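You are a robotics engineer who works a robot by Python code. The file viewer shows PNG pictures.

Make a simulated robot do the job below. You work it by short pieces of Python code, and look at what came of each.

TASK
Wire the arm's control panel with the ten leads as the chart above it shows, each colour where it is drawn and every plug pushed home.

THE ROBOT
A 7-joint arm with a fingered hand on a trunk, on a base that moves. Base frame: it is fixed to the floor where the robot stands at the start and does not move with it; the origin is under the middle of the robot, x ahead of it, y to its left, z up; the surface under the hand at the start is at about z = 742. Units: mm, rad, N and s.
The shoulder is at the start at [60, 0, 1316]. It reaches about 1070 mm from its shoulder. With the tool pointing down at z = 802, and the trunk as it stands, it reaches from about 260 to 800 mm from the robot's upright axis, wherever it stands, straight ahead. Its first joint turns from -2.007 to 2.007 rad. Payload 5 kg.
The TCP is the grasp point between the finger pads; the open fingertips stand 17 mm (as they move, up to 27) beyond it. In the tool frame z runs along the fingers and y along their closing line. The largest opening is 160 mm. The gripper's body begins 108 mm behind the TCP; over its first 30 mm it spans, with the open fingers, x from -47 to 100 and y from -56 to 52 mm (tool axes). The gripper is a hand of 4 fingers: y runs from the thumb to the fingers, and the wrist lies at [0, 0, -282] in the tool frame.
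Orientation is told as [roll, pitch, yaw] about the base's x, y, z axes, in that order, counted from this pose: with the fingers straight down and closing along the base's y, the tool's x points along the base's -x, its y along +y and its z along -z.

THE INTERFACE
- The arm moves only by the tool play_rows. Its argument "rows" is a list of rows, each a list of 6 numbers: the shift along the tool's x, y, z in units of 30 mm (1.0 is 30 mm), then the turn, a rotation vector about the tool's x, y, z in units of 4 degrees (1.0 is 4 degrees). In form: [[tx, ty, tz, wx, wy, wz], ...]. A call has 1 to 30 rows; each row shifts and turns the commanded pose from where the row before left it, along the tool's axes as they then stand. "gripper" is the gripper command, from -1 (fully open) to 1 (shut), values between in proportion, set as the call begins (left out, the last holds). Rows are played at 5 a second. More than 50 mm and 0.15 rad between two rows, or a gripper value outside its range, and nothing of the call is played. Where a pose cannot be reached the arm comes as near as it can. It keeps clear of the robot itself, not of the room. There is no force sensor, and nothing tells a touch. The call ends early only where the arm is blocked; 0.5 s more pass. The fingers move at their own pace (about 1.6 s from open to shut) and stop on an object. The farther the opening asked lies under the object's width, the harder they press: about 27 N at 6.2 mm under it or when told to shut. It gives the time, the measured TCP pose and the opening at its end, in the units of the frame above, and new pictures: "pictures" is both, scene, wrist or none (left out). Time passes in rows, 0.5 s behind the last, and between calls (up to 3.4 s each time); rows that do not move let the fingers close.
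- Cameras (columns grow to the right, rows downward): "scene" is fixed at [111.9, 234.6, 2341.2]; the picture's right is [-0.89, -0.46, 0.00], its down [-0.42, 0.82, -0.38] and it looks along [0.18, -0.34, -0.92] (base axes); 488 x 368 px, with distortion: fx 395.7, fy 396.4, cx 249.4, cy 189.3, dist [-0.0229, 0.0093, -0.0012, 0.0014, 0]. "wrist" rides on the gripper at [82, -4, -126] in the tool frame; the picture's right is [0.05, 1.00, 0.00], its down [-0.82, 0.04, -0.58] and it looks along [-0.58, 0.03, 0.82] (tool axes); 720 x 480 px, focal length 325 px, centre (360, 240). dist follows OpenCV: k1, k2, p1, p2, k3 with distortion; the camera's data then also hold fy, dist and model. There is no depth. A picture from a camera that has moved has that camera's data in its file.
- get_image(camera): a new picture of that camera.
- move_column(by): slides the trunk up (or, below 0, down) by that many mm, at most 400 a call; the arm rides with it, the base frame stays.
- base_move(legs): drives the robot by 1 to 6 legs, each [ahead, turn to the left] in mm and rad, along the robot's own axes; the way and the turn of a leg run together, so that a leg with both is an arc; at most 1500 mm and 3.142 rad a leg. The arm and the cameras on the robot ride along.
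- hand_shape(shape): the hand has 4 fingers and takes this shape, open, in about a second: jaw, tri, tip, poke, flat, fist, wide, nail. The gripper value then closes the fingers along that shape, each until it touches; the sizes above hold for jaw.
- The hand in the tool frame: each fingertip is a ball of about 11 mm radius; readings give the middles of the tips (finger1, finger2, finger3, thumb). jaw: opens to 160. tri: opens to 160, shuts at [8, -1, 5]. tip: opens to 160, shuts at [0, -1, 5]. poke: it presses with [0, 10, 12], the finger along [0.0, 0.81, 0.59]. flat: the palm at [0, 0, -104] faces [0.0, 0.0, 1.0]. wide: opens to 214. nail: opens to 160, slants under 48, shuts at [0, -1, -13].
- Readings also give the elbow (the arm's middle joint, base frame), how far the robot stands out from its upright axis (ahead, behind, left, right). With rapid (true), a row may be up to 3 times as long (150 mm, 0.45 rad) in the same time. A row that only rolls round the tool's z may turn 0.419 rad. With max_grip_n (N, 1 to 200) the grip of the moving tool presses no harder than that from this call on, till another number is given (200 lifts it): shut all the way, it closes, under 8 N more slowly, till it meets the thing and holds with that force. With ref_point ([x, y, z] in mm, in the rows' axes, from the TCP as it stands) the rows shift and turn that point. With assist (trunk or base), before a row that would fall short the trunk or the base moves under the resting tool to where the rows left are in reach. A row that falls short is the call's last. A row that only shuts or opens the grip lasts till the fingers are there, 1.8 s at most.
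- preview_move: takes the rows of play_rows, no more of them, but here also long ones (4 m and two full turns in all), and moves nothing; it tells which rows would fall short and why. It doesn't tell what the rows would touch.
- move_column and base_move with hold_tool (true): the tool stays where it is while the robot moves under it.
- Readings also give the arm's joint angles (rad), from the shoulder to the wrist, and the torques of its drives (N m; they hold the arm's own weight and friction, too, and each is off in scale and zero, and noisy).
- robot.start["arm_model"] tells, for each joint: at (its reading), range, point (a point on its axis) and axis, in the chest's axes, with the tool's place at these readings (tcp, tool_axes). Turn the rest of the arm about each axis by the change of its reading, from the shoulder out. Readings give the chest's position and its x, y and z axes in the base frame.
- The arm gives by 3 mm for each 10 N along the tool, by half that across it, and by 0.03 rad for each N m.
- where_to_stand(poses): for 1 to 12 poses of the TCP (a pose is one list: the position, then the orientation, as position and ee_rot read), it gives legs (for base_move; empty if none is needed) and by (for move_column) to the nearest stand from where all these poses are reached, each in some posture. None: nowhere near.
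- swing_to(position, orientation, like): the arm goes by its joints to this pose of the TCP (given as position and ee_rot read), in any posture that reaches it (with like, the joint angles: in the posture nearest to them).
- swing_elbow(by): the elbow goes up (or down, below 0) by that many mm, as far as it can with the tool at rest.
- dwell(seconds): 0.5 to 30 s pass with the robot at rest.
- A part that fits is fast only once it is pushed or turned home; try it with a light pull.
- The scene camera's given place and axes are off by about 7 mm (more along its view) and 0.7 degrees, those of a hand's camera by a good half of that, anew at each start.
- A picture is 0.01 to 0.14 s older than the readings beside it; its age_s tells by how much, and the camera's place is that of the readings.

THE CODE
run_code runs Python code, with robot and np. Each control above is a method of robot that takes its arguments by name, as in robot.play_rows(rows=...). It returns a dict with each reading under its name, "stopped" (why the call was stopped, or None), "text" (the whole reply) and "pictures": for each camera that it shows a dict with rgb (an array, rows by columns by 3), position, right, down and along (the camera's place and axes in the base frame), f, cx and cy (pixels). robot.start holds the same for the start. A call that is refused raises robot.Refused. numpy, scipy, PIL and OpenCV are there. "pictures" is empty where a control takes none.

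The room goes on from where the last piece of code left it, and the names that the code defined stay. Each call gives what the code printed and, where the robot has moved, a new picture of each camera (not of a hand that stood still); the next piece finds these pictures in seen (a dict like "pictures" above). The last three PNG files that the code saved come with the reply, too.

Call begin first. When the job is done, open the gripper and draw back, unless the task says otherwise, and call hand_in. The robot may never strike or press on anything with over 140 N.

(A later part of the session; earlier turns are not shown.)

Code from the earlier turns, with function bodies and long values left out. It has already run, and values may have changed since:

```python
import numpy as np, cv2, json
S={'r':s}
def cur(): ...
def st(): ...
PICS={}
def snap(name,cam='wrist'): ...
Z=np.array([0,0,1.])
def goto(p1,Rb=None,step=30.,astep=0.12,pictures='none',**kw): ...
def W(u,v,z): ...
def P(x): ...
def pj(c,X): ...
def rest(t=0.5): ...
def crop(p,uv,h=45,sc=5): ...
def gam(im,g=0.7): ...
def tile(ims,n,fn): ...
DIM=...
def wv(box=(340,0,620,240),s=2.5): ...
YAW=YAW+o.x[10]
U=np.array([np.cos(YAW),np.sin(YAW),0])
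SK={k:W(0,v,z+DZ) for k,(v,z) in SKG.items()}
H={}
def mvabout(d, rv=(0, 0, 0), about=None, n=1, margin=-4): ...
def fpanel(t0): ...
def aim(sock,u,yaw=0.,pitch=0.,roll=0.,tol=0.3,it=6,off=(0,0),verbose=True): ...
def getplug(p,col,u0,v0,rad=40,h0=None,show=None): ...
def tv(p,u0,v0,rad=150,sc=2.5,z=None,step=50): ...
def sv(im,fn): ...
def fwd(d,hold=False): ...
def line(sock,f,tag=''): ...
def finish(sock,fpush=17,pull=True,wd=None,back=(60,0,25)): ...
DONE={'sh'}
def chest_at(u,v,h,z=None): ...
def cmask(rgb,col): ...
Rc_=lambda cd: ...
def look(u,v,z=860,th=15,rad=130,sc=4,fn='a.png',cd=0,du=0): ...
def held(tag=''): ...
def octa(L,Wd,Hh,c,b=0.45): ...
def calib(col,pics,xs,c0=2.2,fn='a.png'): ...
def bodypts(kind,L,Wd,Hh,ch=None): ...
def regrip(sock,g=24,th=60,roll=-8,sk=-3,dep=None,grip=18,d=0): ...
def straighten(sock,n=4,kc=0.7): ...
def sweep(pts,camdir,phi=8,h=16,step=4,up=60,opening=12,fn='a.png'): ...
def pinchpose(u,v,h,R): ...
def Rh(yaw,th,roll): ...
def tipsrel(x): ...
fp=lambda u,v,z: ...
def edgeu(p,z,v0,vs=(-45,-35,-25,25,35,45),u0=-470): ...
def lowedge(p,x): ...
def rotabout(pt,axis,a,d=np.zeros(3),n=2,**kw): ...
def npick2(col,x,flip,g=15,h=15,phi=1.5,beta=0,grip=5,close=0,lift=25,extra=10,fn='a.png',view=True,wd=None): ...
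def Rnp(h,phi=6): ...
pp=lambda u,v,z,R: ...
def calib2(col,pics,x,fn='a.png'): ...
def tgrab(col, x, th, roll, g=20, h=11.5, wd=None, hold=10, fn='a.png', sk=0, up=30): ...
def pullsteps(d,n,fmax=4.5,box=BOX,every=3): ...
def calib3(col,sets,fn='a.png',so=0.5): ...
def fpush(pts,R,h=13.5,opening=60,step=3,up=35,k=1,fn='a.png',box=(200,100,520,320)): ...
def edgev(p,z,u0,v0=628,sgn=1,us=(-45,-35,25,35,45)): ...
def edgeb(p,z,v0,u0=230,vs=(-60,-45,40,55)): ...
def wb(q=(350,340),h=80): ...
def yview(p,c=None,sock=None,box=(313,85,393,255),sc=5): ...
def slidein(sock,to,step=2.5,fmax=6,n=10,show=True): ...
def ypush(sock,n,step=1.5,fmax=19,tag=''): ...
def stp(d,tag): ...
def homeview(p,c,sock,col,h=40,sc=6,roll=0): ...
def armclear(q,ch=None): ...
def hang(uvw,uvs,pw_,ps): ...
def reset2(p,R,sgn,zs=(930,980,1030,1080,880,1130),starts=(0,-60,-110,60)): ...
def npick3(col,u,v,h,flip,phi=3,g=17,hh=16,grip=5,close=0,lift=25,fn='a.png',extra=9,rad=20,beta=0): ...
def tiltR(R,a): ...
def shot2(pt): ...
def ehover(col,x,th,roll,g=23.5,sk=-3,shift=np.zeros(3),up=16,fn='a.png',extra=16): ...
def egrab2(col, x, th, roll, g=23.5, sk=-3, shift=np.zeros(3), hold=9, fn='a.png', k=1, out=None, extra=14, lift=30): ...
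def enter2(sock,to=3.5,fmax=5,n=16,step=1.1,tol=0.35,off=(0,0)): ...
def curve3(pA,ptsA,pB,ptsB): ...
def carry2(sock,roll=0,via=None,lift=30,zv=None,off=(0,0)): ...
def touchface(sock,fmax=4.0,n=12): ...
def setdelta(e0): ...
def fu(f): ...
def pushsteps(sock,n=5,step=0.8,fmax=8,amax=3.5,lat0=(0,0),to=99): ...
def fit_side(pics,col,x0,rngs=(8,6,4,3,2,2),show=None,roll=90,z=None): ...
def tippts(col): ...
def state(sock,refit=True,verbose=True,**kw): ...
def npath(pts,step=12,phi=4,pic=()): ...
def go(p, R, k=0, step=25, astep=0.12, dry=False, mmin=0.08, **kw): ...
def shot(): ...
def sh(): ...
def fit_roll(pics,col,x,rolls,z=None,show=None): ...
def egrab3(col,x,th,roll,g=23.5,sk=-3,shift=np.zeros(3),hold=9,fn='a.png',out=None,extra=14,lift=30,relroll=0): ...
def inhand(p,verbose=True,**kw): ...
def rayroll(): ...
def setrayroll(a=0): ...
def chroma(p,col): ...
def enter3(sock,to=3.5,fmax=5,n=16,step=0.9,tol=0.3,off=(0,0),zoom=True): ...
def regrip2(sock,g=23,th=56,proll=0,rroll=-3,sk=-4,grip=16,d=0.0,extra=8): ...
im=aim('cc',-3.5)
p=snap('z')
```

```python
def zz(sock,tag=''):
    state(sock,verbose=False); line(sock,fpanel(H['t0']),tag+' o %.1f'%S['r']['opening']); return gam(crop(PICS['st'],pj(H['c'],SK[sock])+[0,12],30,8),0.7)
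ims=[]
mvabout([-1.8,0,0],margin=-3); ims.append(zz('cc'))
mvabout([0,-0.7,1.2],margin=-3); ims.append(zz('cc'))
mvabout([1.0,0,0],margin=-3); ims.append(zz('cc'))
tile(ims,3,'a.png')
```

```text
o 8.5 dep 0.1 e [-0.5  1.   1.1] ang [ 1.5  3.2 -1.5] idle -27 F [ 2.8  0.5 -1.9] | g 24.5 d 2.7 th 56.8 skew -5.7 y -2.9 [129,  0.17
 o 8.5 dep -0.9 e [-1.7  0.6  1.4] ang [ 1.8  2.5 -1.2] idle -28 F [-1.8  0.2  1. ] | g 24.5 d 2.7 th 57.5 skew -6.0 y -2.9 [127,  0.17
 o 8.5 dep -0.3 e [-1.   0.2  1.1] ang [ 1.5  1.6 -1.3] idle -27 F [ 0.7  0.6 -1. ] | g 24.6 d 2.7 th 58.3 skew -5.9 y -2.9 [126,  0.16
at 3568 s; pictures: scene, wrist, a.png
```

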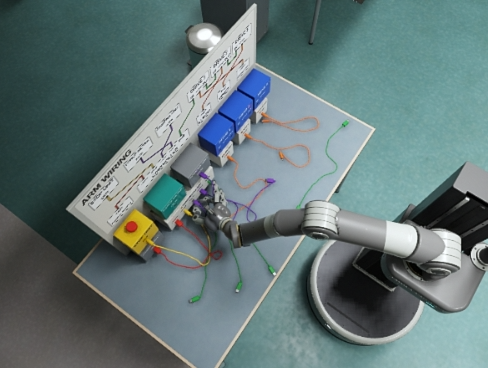

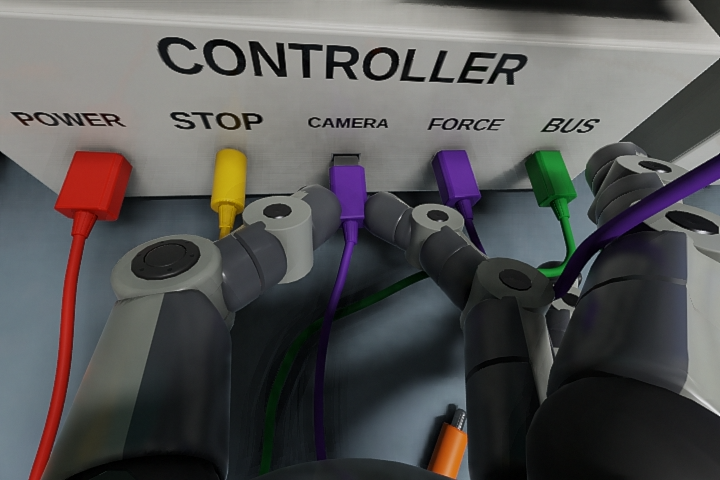

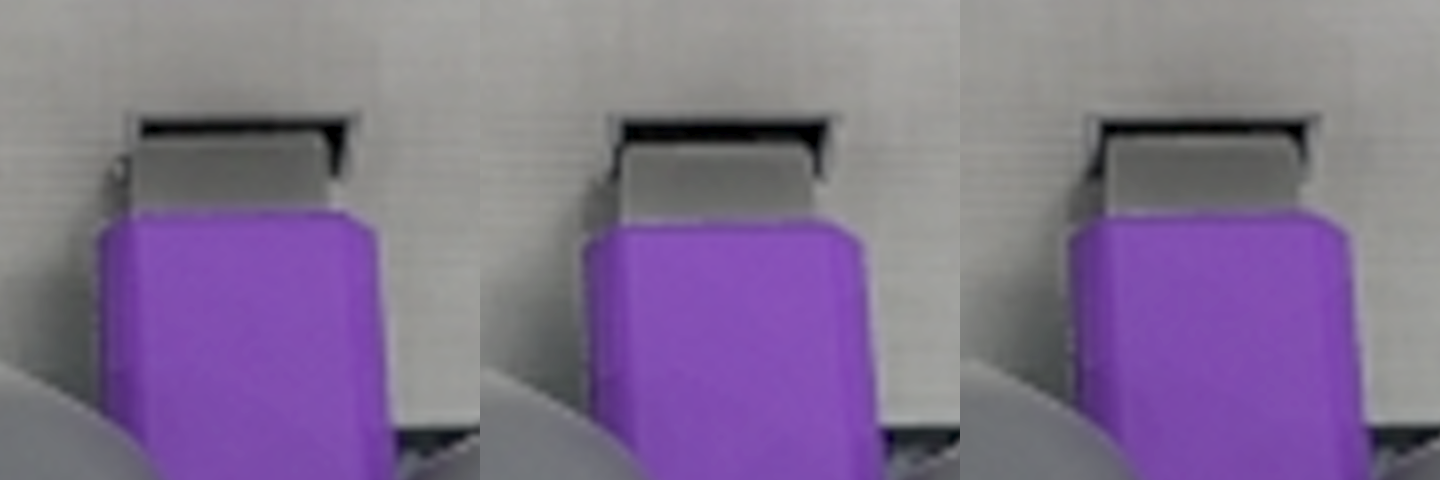

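```python
ims=[]
mvabout([0,-0.15,0.6],margin=-3); ims.append(zz('cc'))
for i in range(3):
    mvabout([0.8,0,0],margin=-3); ims.append(zz('cc'))
    if fu(fpanel(H['t0']))<-5 or S['r']['opening']<7: break
tile(ims,len(ims),'a.png')
```

```text
o 8.5 dep -0.3 e [-1.   0.2  1. ] ang [ 1.4  1.1 -1.3] idle -27 F [-0.8 -0.1  0.3] | g 24.6 d 2.7 th 58.9 skew -5.9 y -2.9 [127,  0.16
 o 8.5 dep 0.7 e [-0.   0.3  1. ] ang [ 1.3  0.2 -1. ] idle -26 F [-1.   0.9 -0.2] | g 24.4 d 2.7 th 59.7 skew -6.3 y -2.9 [123,  0.16
 o 8.5 dep 0.7 e [0.1 0.3 0.8] ang [ 1.1  0.2 -0.6] idle -26 F [-0.4  0.4 -0.9] | g 24.5 d 2.7 th 59.7 skew -6.7 y -2.9 [125,  0.17
 o 8.7 dep 1.3 e [0.8 0.1 0.7] ang [ 1.1  0.7 -0.7] idle -24 F [-3.4  0.5  0.5] | g 24.3 d 2.7 th 59.3 skew -6.6 y -2.9 [125,  0.15
at 3570 s; pictures: scene, wrist, a.png
```

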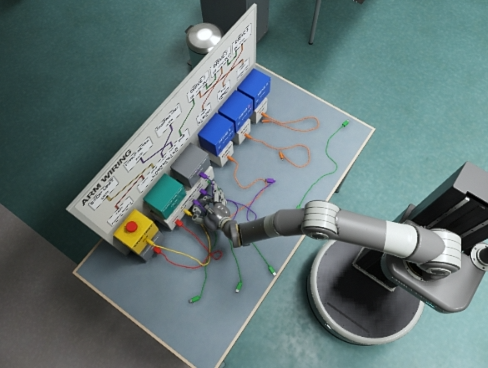

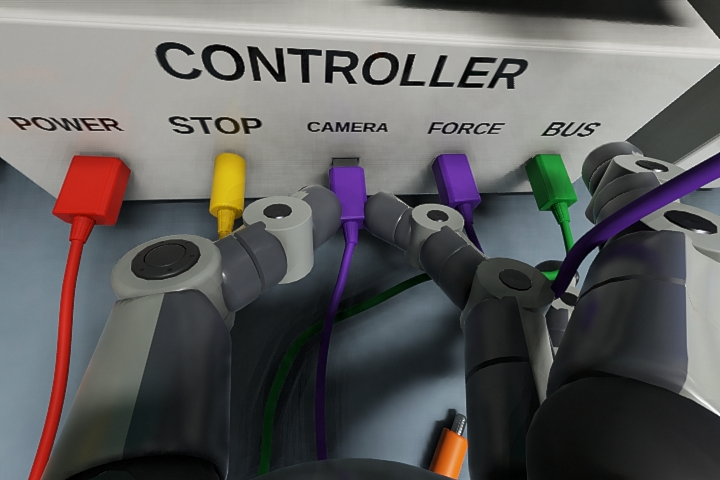

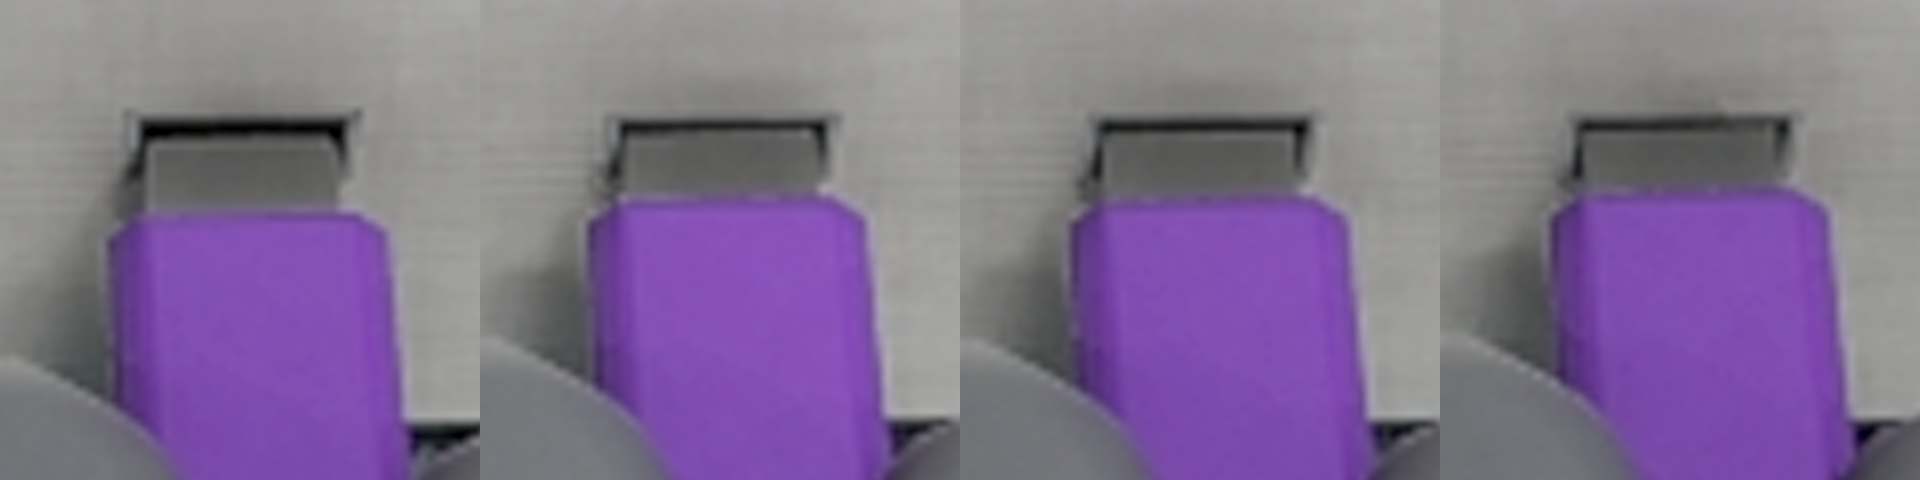

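```python
pushsteps('cc',n=9,step=0.9,fmax=11,amax=5,to=5.2)
```

```text
fu -3.1 o 8.0 dep 1.5 e [0.9 0.1 0.9] ang [ 1.2  0.6 -0.7] idle -18 F [-2.9  0.6 -0.2] | g 24.1 d 2.7 th 59.3 skew -6.5 y -2.7 [124,  0.16
fu -4.2 o 8.0 dep 2.0 e [1.4 0.  0.9] ang [ 0.7 -0.2 -0.7] idle -18 F [-4.3  0.6  0.1] | g 24.1 d 2.7 th 60.1 skew -6.6 y -2.7 [124,  0.17
fu -5.4 o 8.0 dep 2.5 e [1.9 0.  0.9] ang [ 0.6  0.7 -0.9] idle -17 F [-4.2  1.  -1. ] | g 23.9 d 2.7 th 59.2 skew -6.4 y -2.7 [122,  0.17
fu -5.9 o 8.0 dep 2.5 e [ 2.  -0.   0.7] ang [ 0.7  0.7 -0.7] idle -17 F [-4.8  0.6 -0.9] | g 24.0 d 2.7 th 59.2 skew -6.5 y -2.7 [123,  0.16
fu -6.3 o 7.9 dep 2.5 e [ 2.  -0.   0.8] ang [ 0.6  0.8 -0.8] idle -17 F [-5.5  0.7 -0.7] | g 24.0 d 2.7 th 59.1 skew -6.5 y -2.6 [123,  0.17
fu -6.9 o 7.9 dep 3.2 e [ 2.6 -0.   1.1] ang [ 0.9  1.5 -0.6] idle -16 F [-5.7  1.  -1. ] | g 23.7 d 2.7 th 58.4 skew -6.6 y -2.5 [123,  0.16
fu -7.8 o 7.9 dep 3.4 e [ 2.9 -0.1  0.8] ang [ 0.8  0.9 -0.6] idle -16 F [-6.6  1.  -1. ] | g 23.8 d 2.7 th 58.9 skew -6.7 y -2.5 [122,  0.19
fu -9.1 o 7.9 dep 4.1 e [ 3.6 -0.1  0.7] ang [ 0.6  0.2 -0.5] idle -15 F [-10.7   0.3   1.3] | g 23.7 d 2.7 th 59.6 skew -6.9 y -2.5 [122,  0.16
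fu -10.1 o 8.0 dep 4.5 e [ 4.  -0.1  0.7] ang [ 0.6  0.  -1.4] idle -14 F [-8.4  1.7 -1.4] | g 23.3 d 2.7 th 59.8 skew -5.9 y -2.4 [121,  0.18
at 3575 s; pictures: scene, wrist, a.png
```

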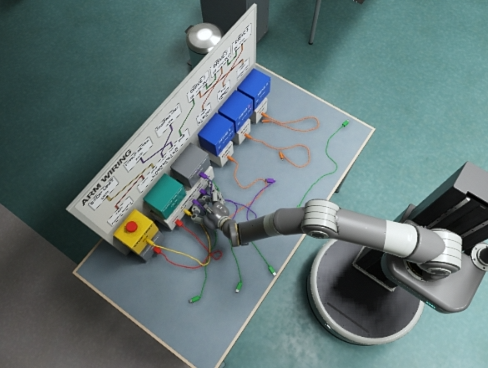

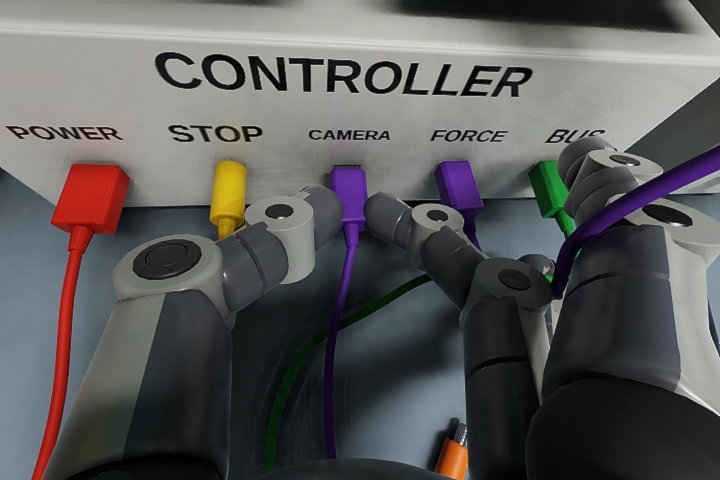

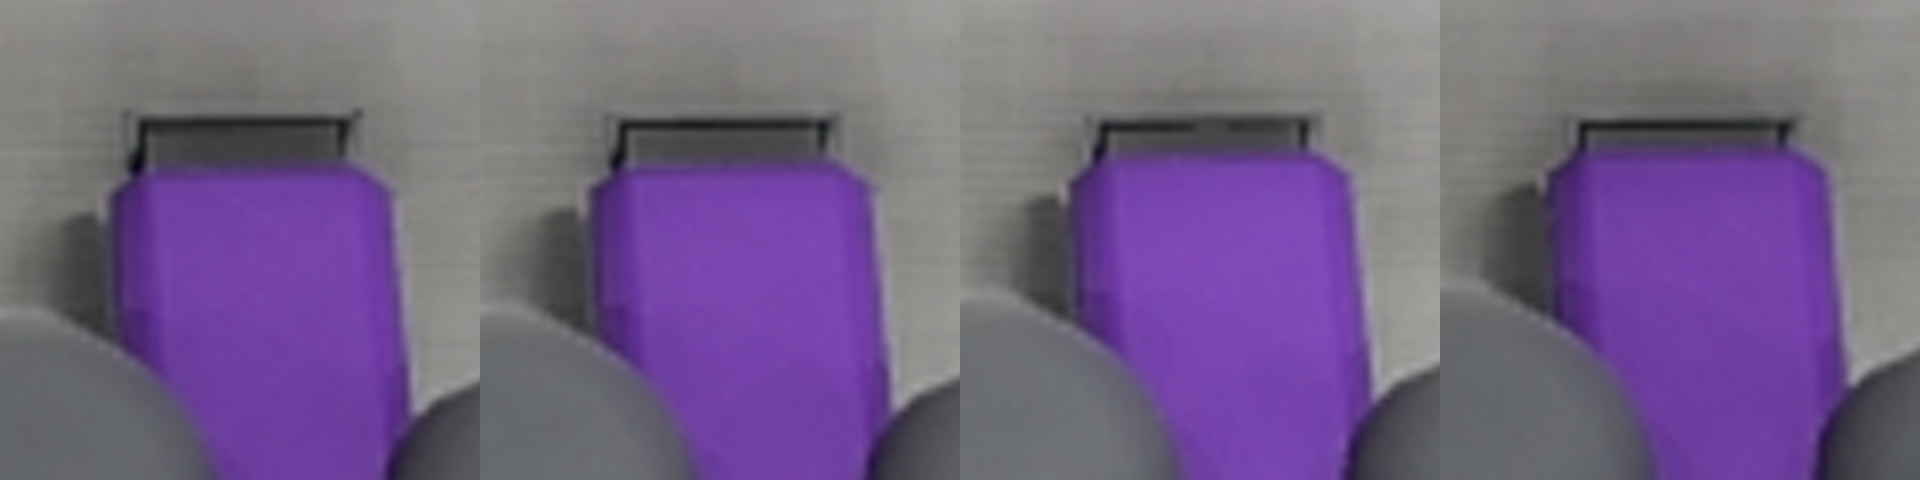

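```python
print(S['r']['fingertips'])
regrip2('cc',g=23,th=60,proll=0,rroll=-3,sk=-4,grip=16); print(S['r']['fingertips'])
```

```text
[[29.8, 95.0, 5.2], [0.0, 13.7, 5.7], [-30.7, 94.3, 4.2], [0.2, -16.5, 3.2]]
depth after easing 4.6
regrip o 11.7 dep 4.7 e [ 4.7 -0.3  0.3] ang [ 1.4  1.6 -2.2] idle -18 F [-2.  -0.8 -0. ] | g 22.7 d -0.0 th 58.5 skew -4.6 y 0.1 [140,  0.16
[[29.9, 105.2, 0.3], [-0.2, 17.3, 5.7], [-30.0, 105.5, 0.4], [0.8, -17.1, 4.0]]
at 3581 s; pictures: scene, wrist, b.png
```

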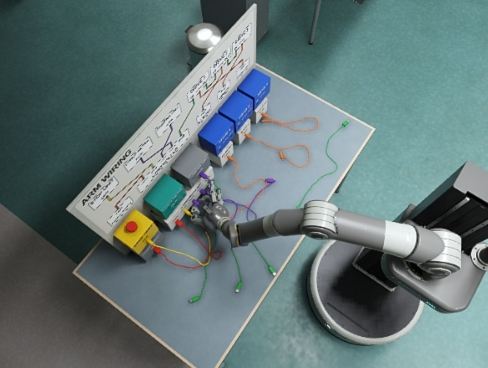

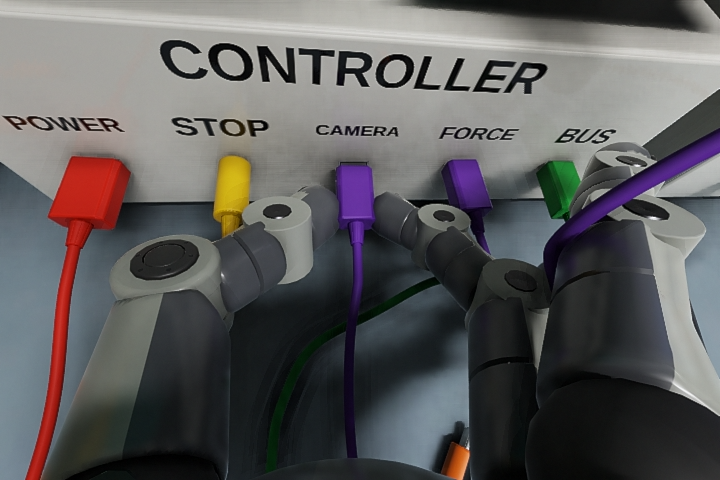

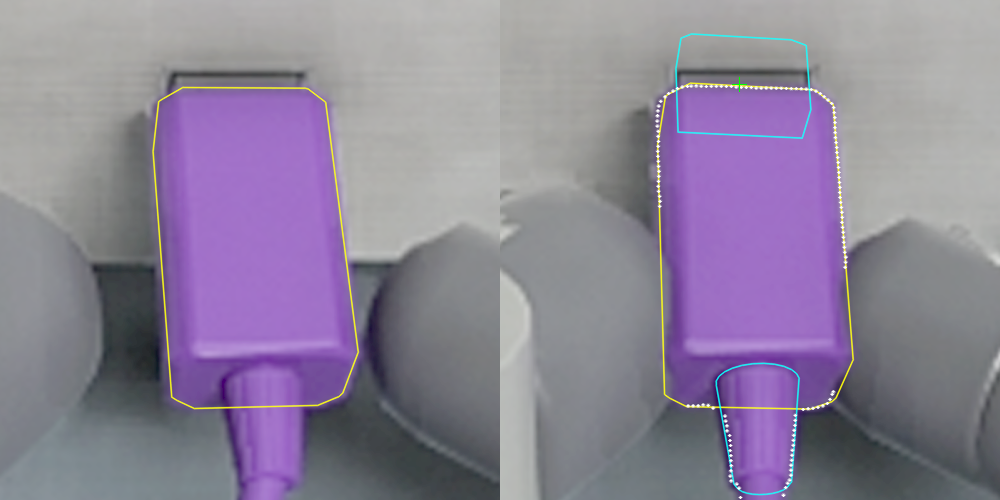

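```python
straighten('cc'); pushsteps('cc',n=16,step=1.3,fmax=20,to=8.6)
```

```text
str dep 4.8 e [ 4.5 -0.3  0.7] ang [ 1.9  1.9 -2.1] idle -18 F [ 2.   0.7 -1.8] | g 22.8 d -0.0 th 58.1 skew -4.6 y 0.1 [140,  0.13
str dep 4.9 e [ 4.6 -0.3  0.5] ang [ 1.8  0.8 -1.6] idle -18 F [ 3.3  2.4 -3.4] | g 22.8 d 0.0 th 59.2 skew -5.2 y 0.1 [140, 8 0.15
str dep 4.8 e [ 4.6 -0.3  0.4] ang [ 1.4  0.1 -0.9] idle -18 F [ 2.6  2.3 -3.3] | g 22.8 d -0.0 th 59.8 skew -5.8 y 0.0 [138,  0.15
str dep 4.9 e [ 4.5 -0.3  0.6] ang [ 1.3  0.2 -0.6] idle -18 F [ 2.9  3.6 -3.8] | g 22.8 d -0.0 th 59.6 skew -6.1 y -0.0 [138, 0.16
fu -3.4 o 11.8 dep 4.9 e [ 4.5 -0.3  0.7] ang [ 1.   0.1 -0.1] idle -17 F [-1.1  2.5 -1.9] | g 22.7 d -0.0 th 59.7 skew -6.6 y -0.0 [140, 0.12
fu -6.6 o 11.7 dep 4.8 e [ 4.5 -0.3  0.6] ang [1.  0.5 0. ] idle -17 F [-5.   2.6 -1.3] | g 22.6 d -0.0 th 59.3 skew -6.7 y 0.1 [140,  0.14
fu -10.1 o 11.8 dep 4.7 e [ 4.6 -0.4  0.3] ang [ 1.1  0.2 -0.4] idle -17 F [-9.7  2.1 -0.3] | g 22.3 d 0.0 th 59.5 skew -6.3 y 0.3 [138, 8 0.12
fu -10.5 o 12.1 dep 4.8 e [ 4.5 -0.4  0.5] ang [ 1.1  0.8 -0.3] idle -17 F [-8.   1.6 -2.1] | g 22.0 d 0.0 th 58.8 skew -6.4 y 0.4 [137, 8 0.14
fu -11.9 o 12.2 dep 4.9 e [ 4.6 -0.3  0.8] ang [ 1.5  1.8 -0.6] idle -17 F [-9.7  1.9 -1.8] | g 21.9 d 0.0 th 57.8 skew -6.1 y 0.4 [139, 8 0.16
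fu -13.1 o 12.4 dep 6.8 e [ 6.4 -0.4  0.5] ang [ 1.2 -0.1 -0.5] idle -15 F [-11.1   2.   -1.7] | g 21.9 d 0.1 th 59.7 skew -6.4 y 0.5 [138, 8 0.13
fu -12.0 o 12.4 dep 7.2 e [ 7.1 -0.5  0.4] ang [ 1.   0.1 -0.5] idle -14 F [-9.2  2.3 -2.3] | g 21.9 d 0.0 th 59.5 skew -6.3 y 0.5 [139, 8 0.13
fu -12.6 o 12.4 dep 9.0 e [ 8.7 -0.5  0.4] ang [ 0.8 -0.3 -0.9] idle -13 F [-9.7  2.  -2.4] | g 21.9 d 0.1 th 59.9 skew -6.0 y 0.5 [139, 8 0.14
at 3586 s; pictures: scene, wrist, a.png
```

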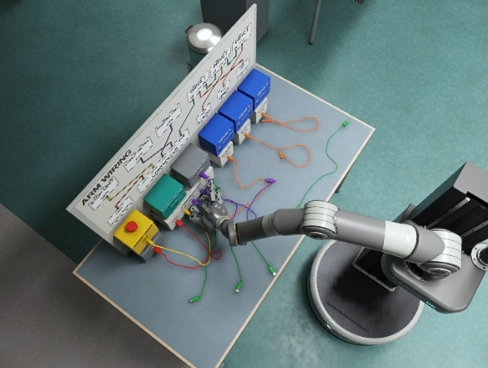

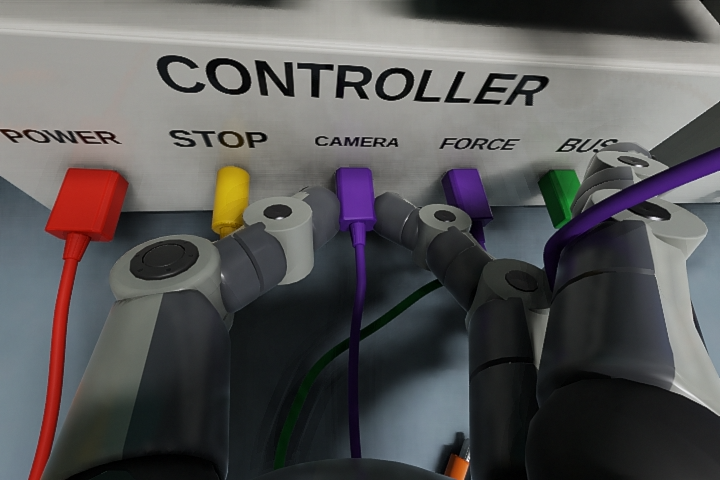

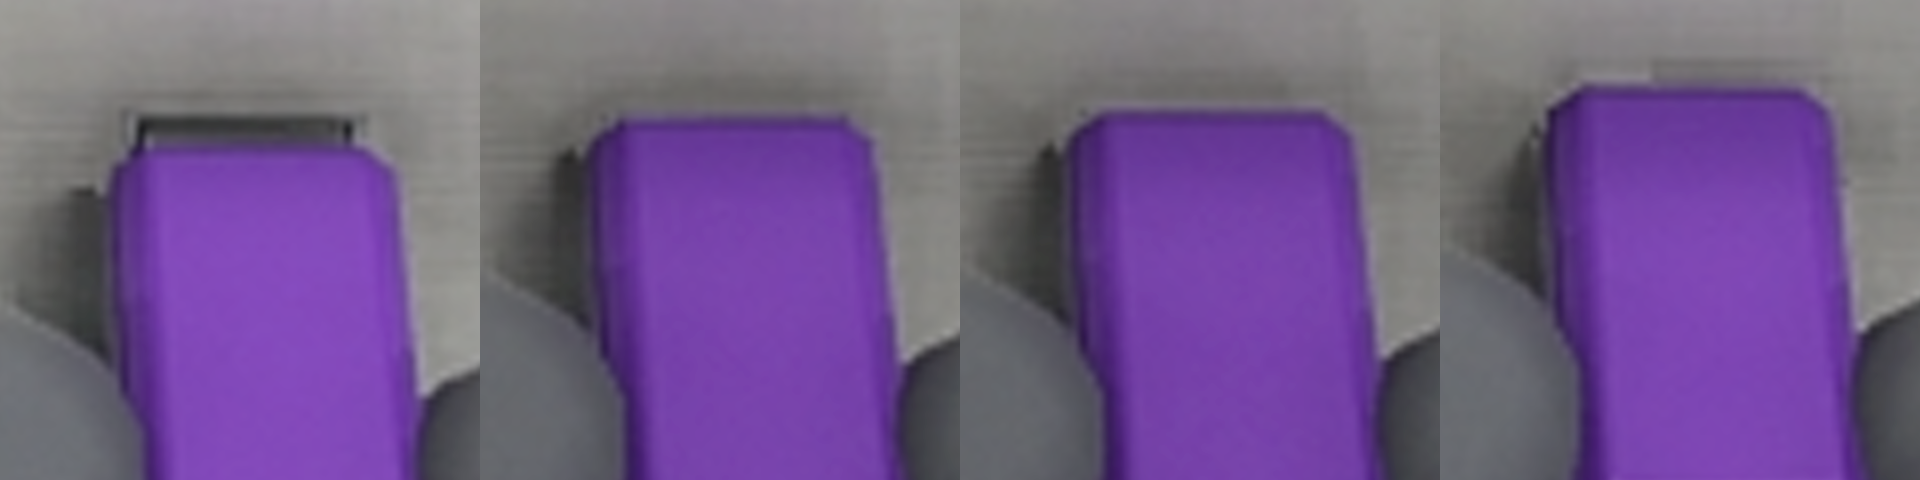

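```python
finish('cc',fpush=16,back=(50,0,5)); sv(wv((0,0,720,480),1.5),'a.png')
```

```text
push dep 9.0 e [ 9.  -0.6 -0.1] ang [ 1.1 -0.6 -0.7] idle -12 F [-11.6   0.6  -3.5] | g 21.9 d 0.0 th 60.2 skew -6.2 y 0.5 [138, 8 0.13
push dep 9.0 e [ 8.9 -0.5  0.3] ang [ 0.8 -0.3 -0.7] idle -12 F [-15.    1.   -1.9] | g 22.0 d 0.0 th 59.8 skew -6.2 y 0.7 [137, 8 0.12
push dep 9.1 e [ 9.  -0.6  0.2] ang [ 0.6 -0.1 -0.4] idle -12 F [-18.    1.7  -1.5] | g 21.8 d 0.1 th 59.5 skew -6.6 y 1.0 [140, 8 0.1
ease dep 9.2 e [ 9.1 -0.5  0.2] ang [ 0.5 -0.4 -0.2] idle -13 F [-0.1  3.3 -4.3] | g 22.3 d 0.0 th 60.1 skew -6.7 y 0.5 [138, 8 0.1
pull dep 9.1 e [ 9.  -0.5 -0. ] ang [ 0.6 -1.4 -0.2] idle -13 F [ 1.9  3.4 -4.2] | g 22.3 d 0.0 th 61.2 skew -6.7 y 0.4 [136, 8 0.12
pull dep 9.1 e [ 8.9 -0.5  0.2] ang [ 0.5 -1.4  0.1] idle -13 F [ 6.2  3.8 -4.8] | g 22.7 d -0.0 th 61.2 skew -7.0 y 0.2 [134,  0.15
re dep 9.0 e [ 8.9 -0.5 -0.1] ang [ 0.4 -1.7 -0. ] idle -13 F [-3.9  2.4 -2.5] | g 22.4 d -0.0 th 61.5 skew -6.9 y 0.4 [135,  0.12
re dep 9.0 e [ 8.9 -0.5  0.1] ang [ 0.2 -1.2 -0.3] idle -12 F [-8.6  1.1 -2.5] | g 22.3 d 0.0 th 60.9 skew -6.6 y 0.5 [137, 8 0.12
ease dep 9.1 e [ 8.9 -0.5  0.2] ang [ 0.6 -0.8 -0.3] idle -12 F [-2.2  2.6 -4.4] | g 22.4 d 0.0 th 60.5 skew -6.7 y 0.6 [137, 8 0.13
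home depth 9.1 under pull 9.111071952288684
at 3594 s; pictures: scene, wrist, a.png
```

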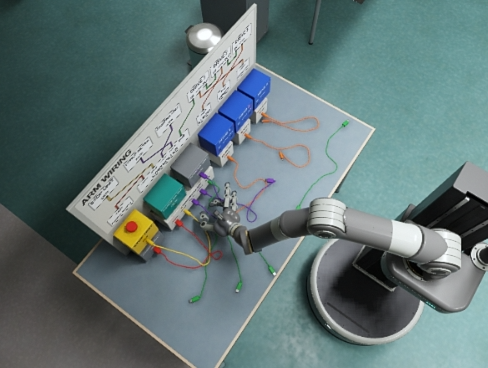

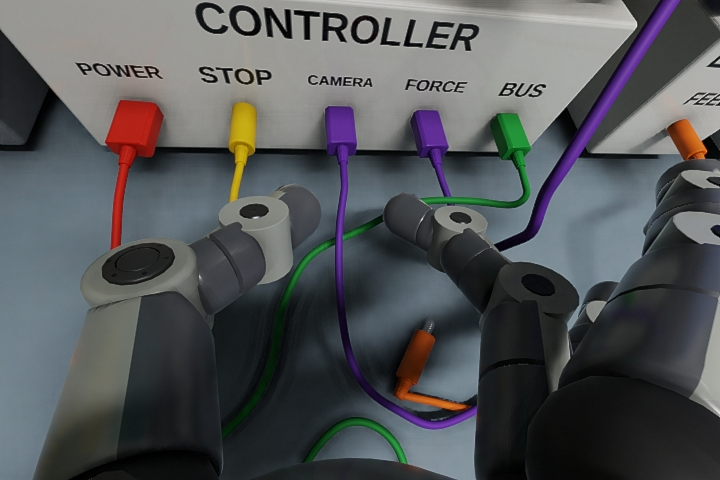

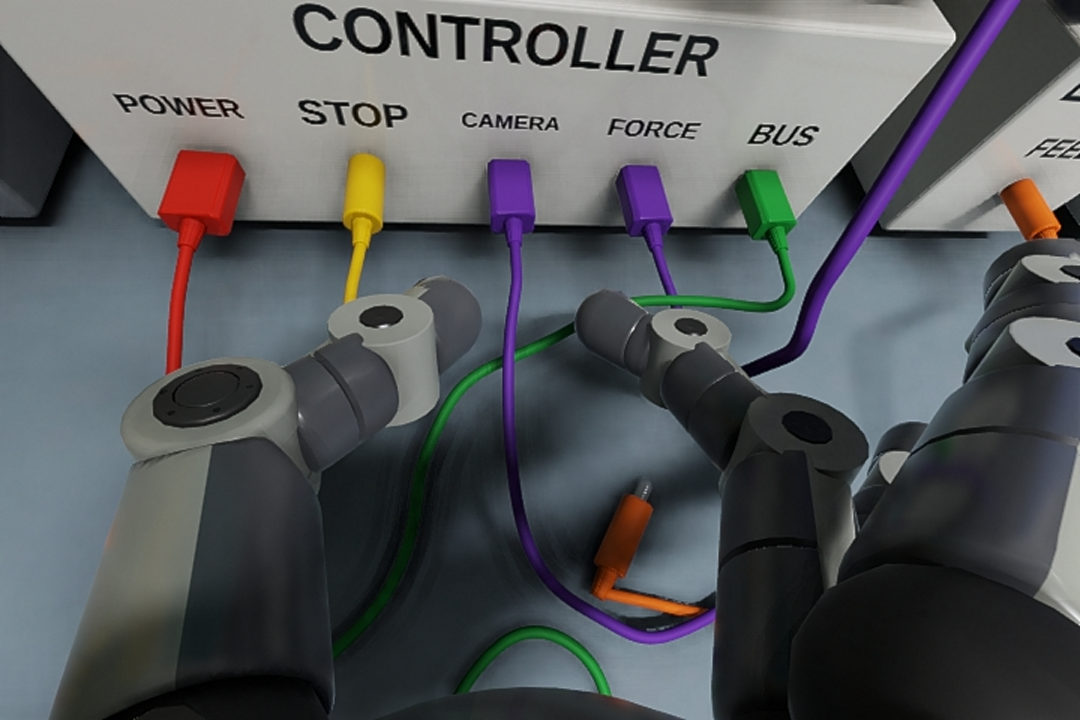

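```python
DONE.add('cc'); H['kw']={}
R=cur()[1]; goto(cur()[0]-U*50+Z*30,R,15,margin=-8); i1=wv((0,0,720,480),1)
goto(cur()[0]-U*60+Z*90,R,20); go(W(-280,60,950),Rh(0,42,0),gripper=-1); rest(); p=snap('o'); sv(tv(p,-190,60,220,2.2),'b.png'); sv(i1,'a.png')
```

```text
at 3599 s; pictures: scene, wrist, b.png, a.png
```

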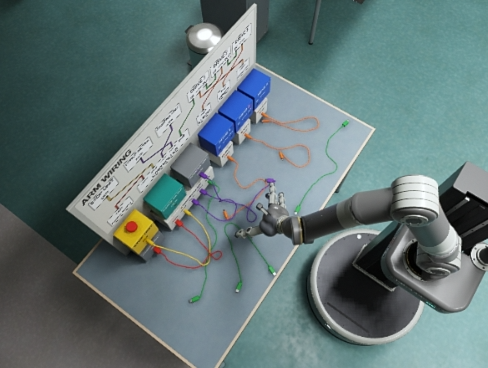

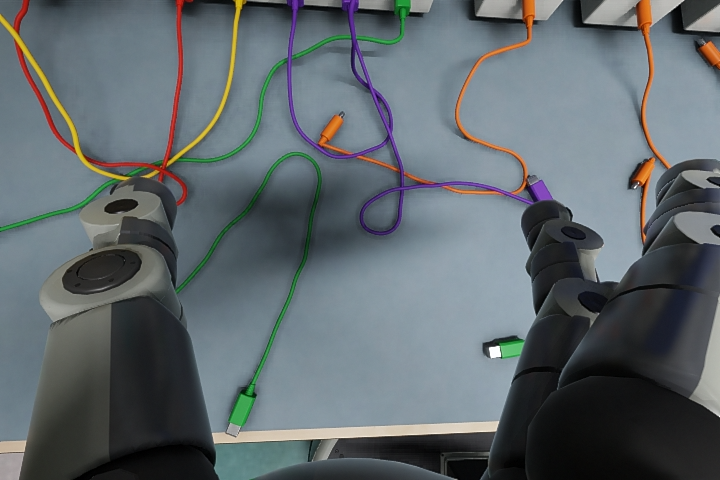

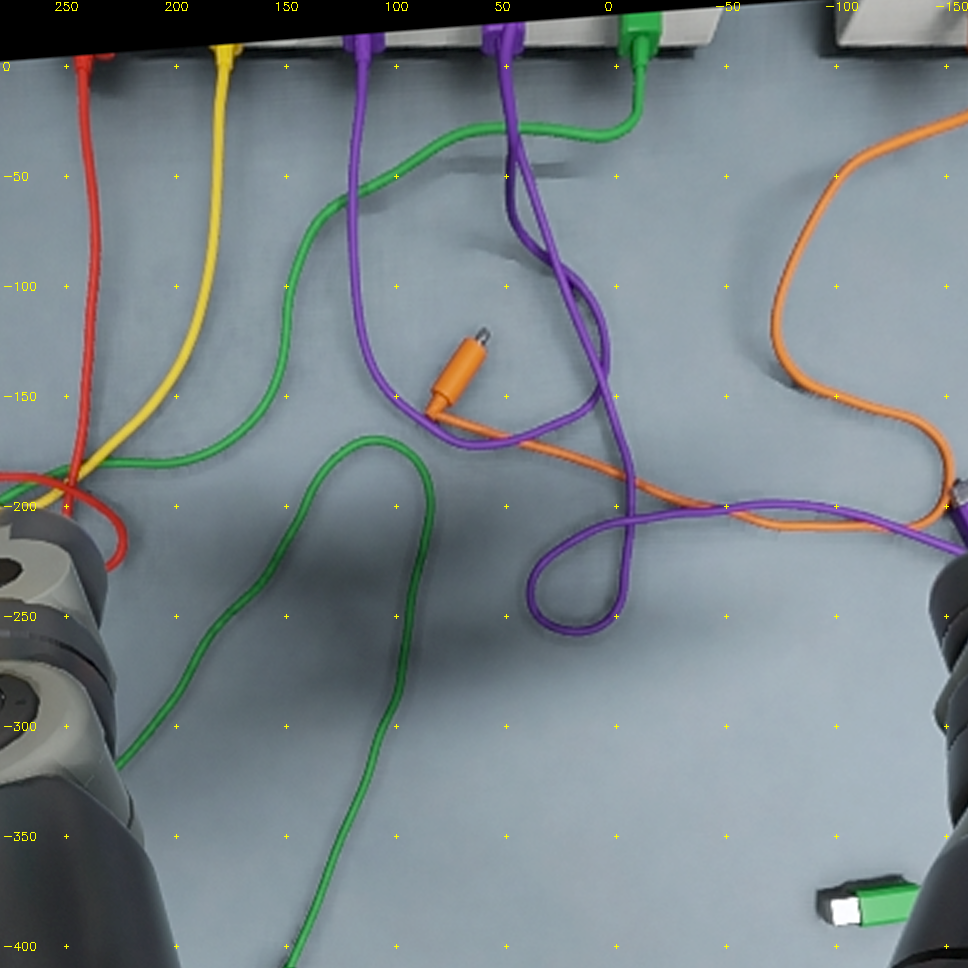

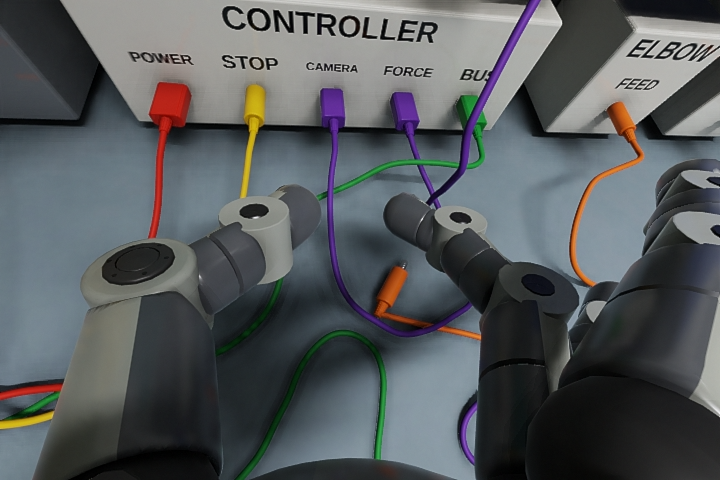

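```python
go(W(-400,100,980),Rh(30,42,0)); fwd(230)
reset2(W(-380,380,980),Rc_(60),+1)
p=look(-290,360,z=900,th=5,rad=170,sc=3,cd=60)
```

```text
[(30, {'q': array([ 1.16,  0.16,  0.04,  2.54,  0.08, -0.34,  1.59]), 'margin': np.float64(0.03), 'q6min': np.float64(0.34), 'err': np.float64(0.0)})]
preview: every row is in reach | fingertips at the last pose, as now bent (base frame): [[260.0, -240.0, 1016.0], [241.0, -213.0, 979.0], [219.0, -257.0, 976.0], [176.0, -41.0, 973.0]]
base [-849.41   67.37] 88.7 None []
swung 930 (np.float64(176.0), array([-395.,  331.,  928.]), array([-380.,  382.,  980.]))
pos [261.2, 145.4, 928.9] rot [0.036, 0.001, -2.222] open 159.7 q [1.025, 0.517, -0.01, 1.868, -0.267, 0.86, 0.841] t 3605.1
at 3607 s; pictures: scene, wrist, a.png
```

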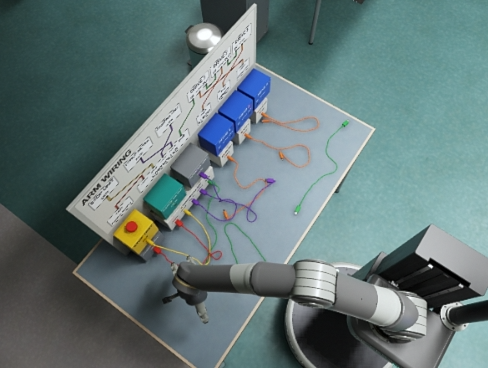

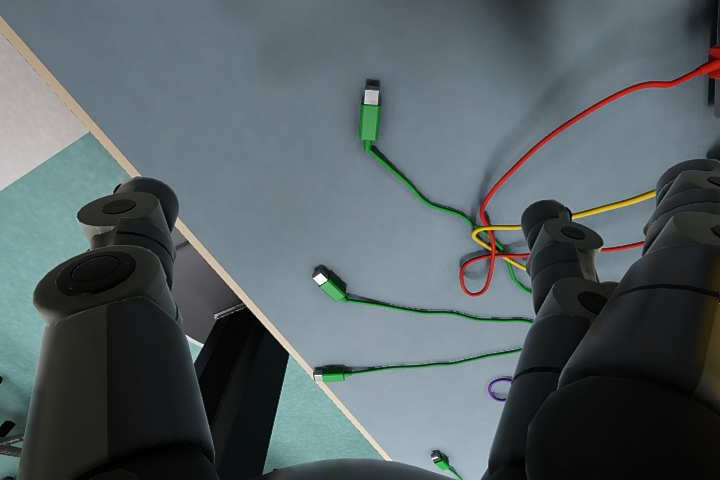

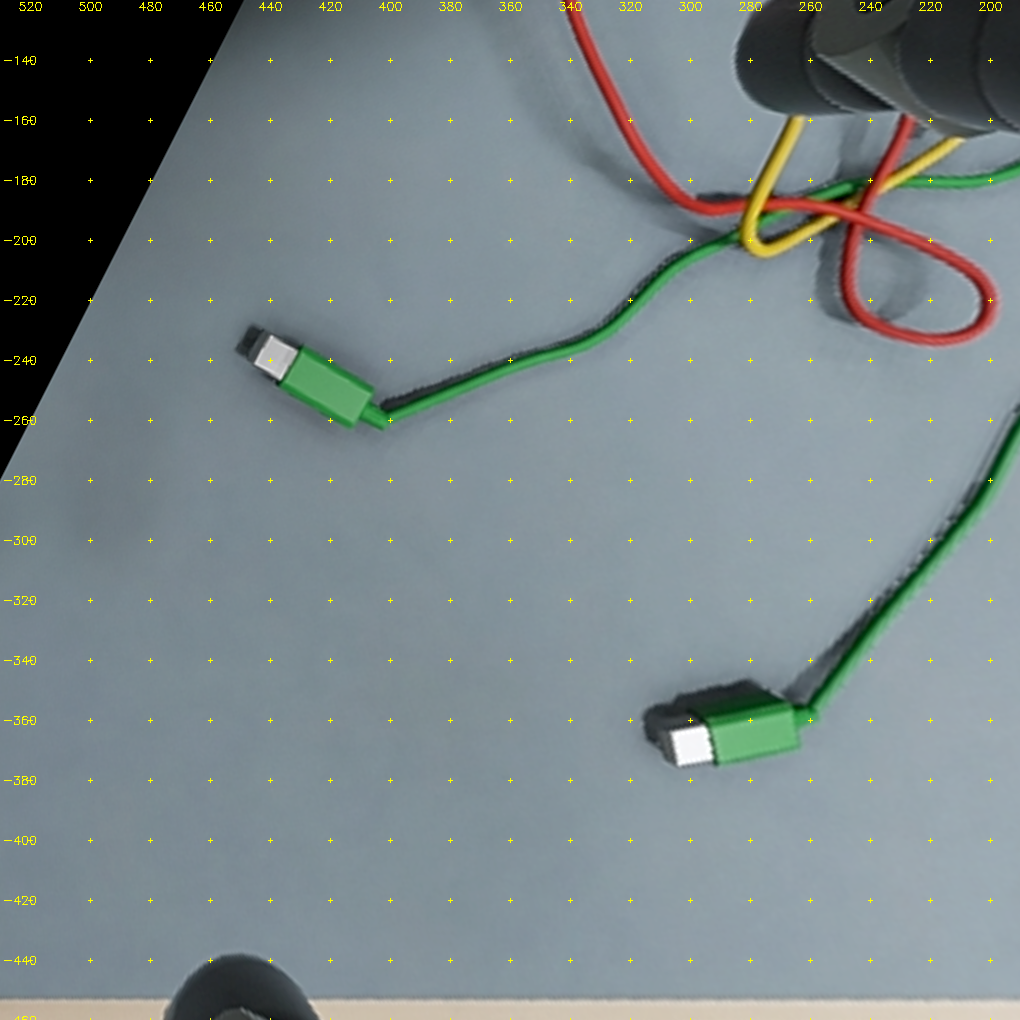

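```python
print(DIM['green'],DIM.get('greenS'))
x=getplug(p,'green',-243,431,20,61)
x=npick3('green',*P(x[:3])[:2],np.degrees(x[3]-YAW),1,hh=16,g=17)
```

```text
('box', 28, 16, 13, 12) ('box', 28, 13, 16, 12)
plug green P [-241.79  434.07  748.2 ] yaw 59.1 pitch,roll [ 0. -0.] bias -0.51 n 50 med 0.03
plug green P [-242.69  435.88  748.2 ] yaw 59.0 pitch,roll [ 0.01 -0.01] bias -0.51 n 71 med 0.06
plug green P [-242.01  435.79  748.2 ] yaw 58.9 pitch,roll [ 0.   -0.02] bias -0.48 n 78 med 0.05
down [25.9 17.9 20.8 18.2] [-2.4 -1.4  3.6]
held 7.9 [[30.1, 100.7, 2.2], [-0.5, 12.4, -12.1], [-30.1, 107.0, -1.1], [-0.3, -18.9, -13.9]]
at 3620 s; pictures: scene, wrist, a.png
```

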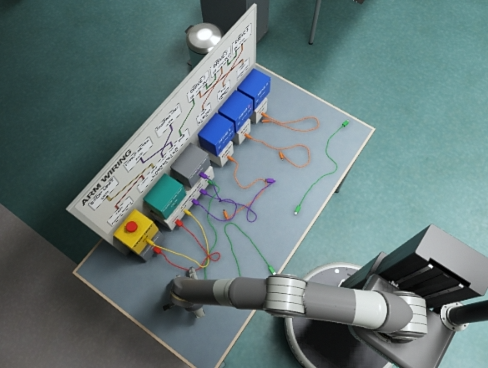

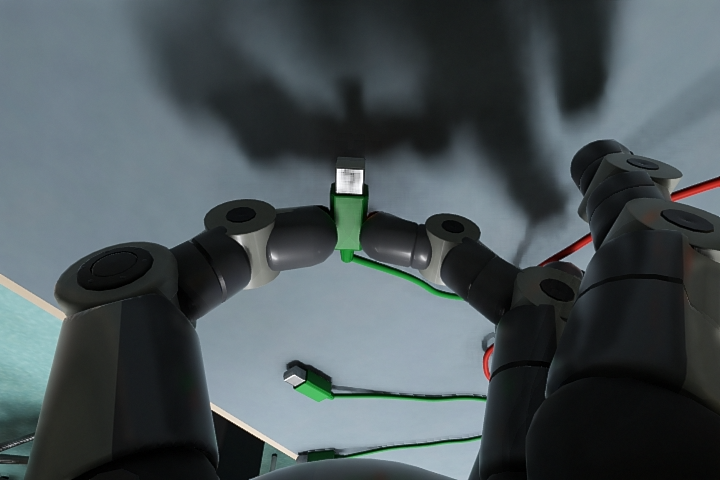

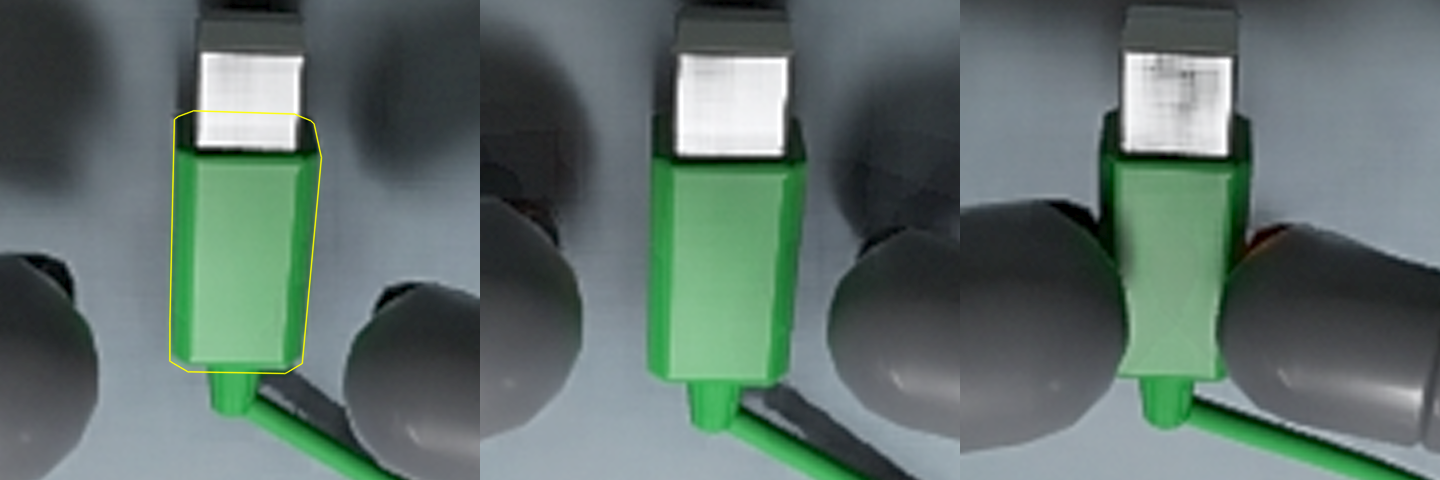

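```python
ims=[]; BX=(160,170,280,320)
npath([(-305,385,40,75),(-370,320,40,90),(-420,240,40,100),(-445,170,45,100)],pic=(1,2,3)); tile(ims,3,'a.png'); st()
```

```text
opening 7.9 z 766
 opening 7.9 z 770
 opening 7.9 z 770
 opening 7.9 z 774
pos [171.1, -54.8, 773.7] rot [0.072, 0.005, -1.527] open 7.9 q [1.538, 0.668, 0.094, 2.286, -0.431, 0.148, 0.26] t 3627.6
at 3628 s; pictures: scene, wrist, a.png
```

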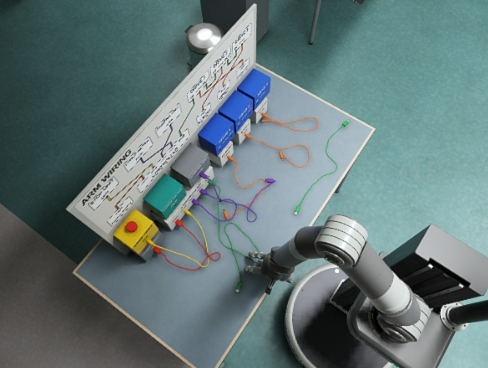

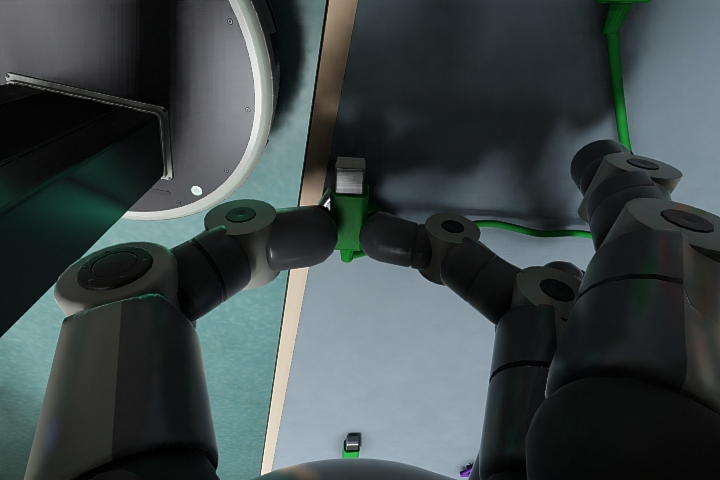

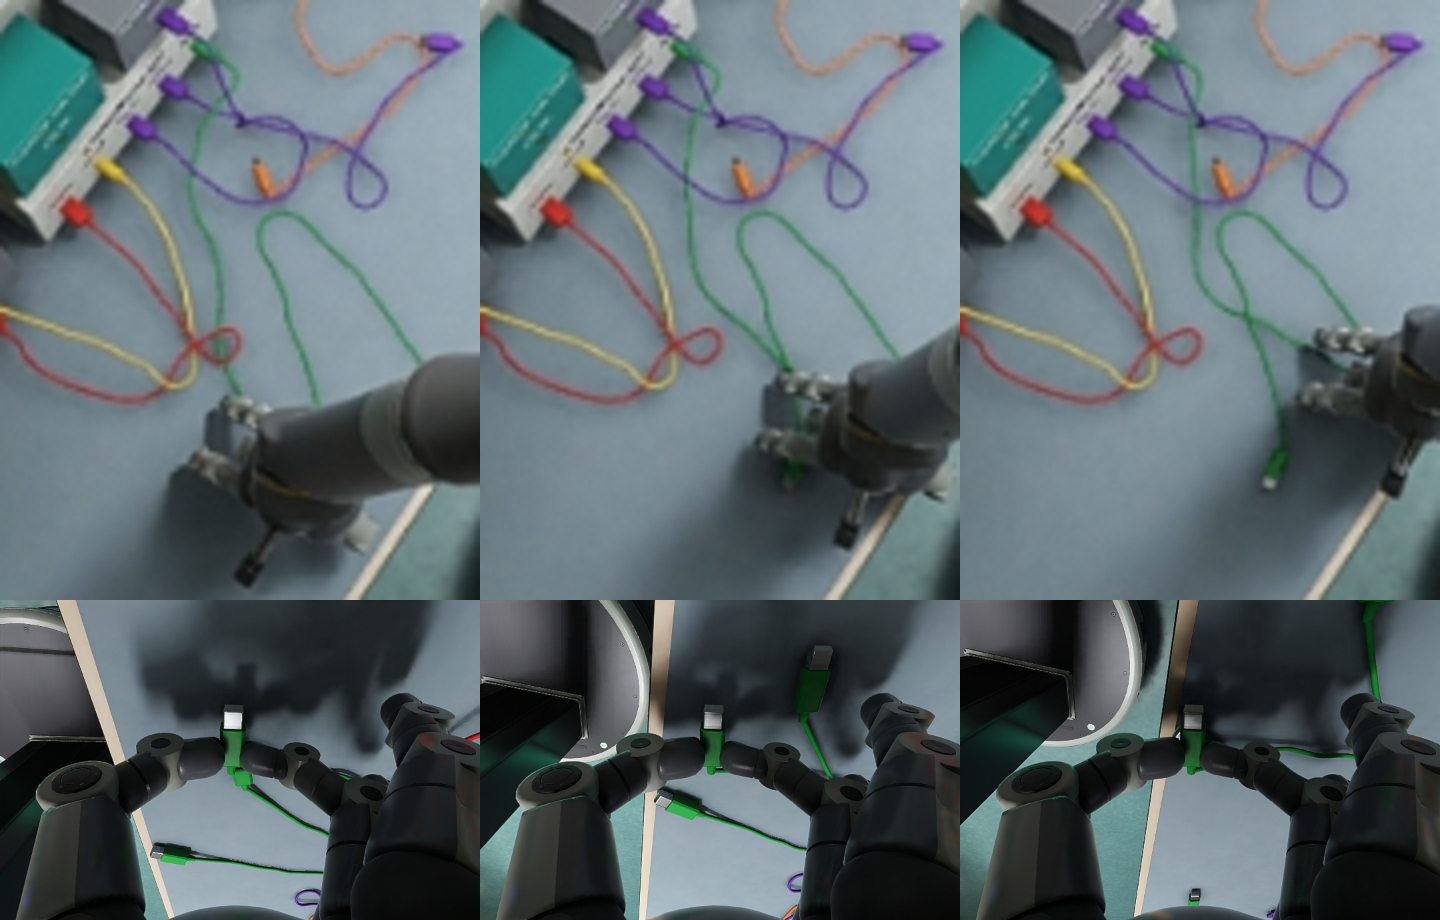

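```python
ims=[]; BX=(175,130,295,280)
npath([(-445,160,55,100)]); fwd(-400,hold=True)
npath([(-460,50,45,105),(-455,-60,50,115),(-420,-170,50,125),(-370,-260,50,135)],pic=(1,2,3)); tile(ims,3,'a.png'); st()
```

```text
opening 7.8 z 782
base [-854.52 -329.92] 88.6 None []
 opening 7.8 z 774
 opening 7.8 z 778
 opening 7.8 z 778
 opening 7.8 z 780
pos [188.0, -489.4, 780.3] rot [0.074, -0.003, -0.916] open 7.8 q [1.85, 0.773, 0.339, 2.033, -0.641, 0.417, -0.449] t 3646.2
at 3646 s; pictures: scene, wrist, a.png
```

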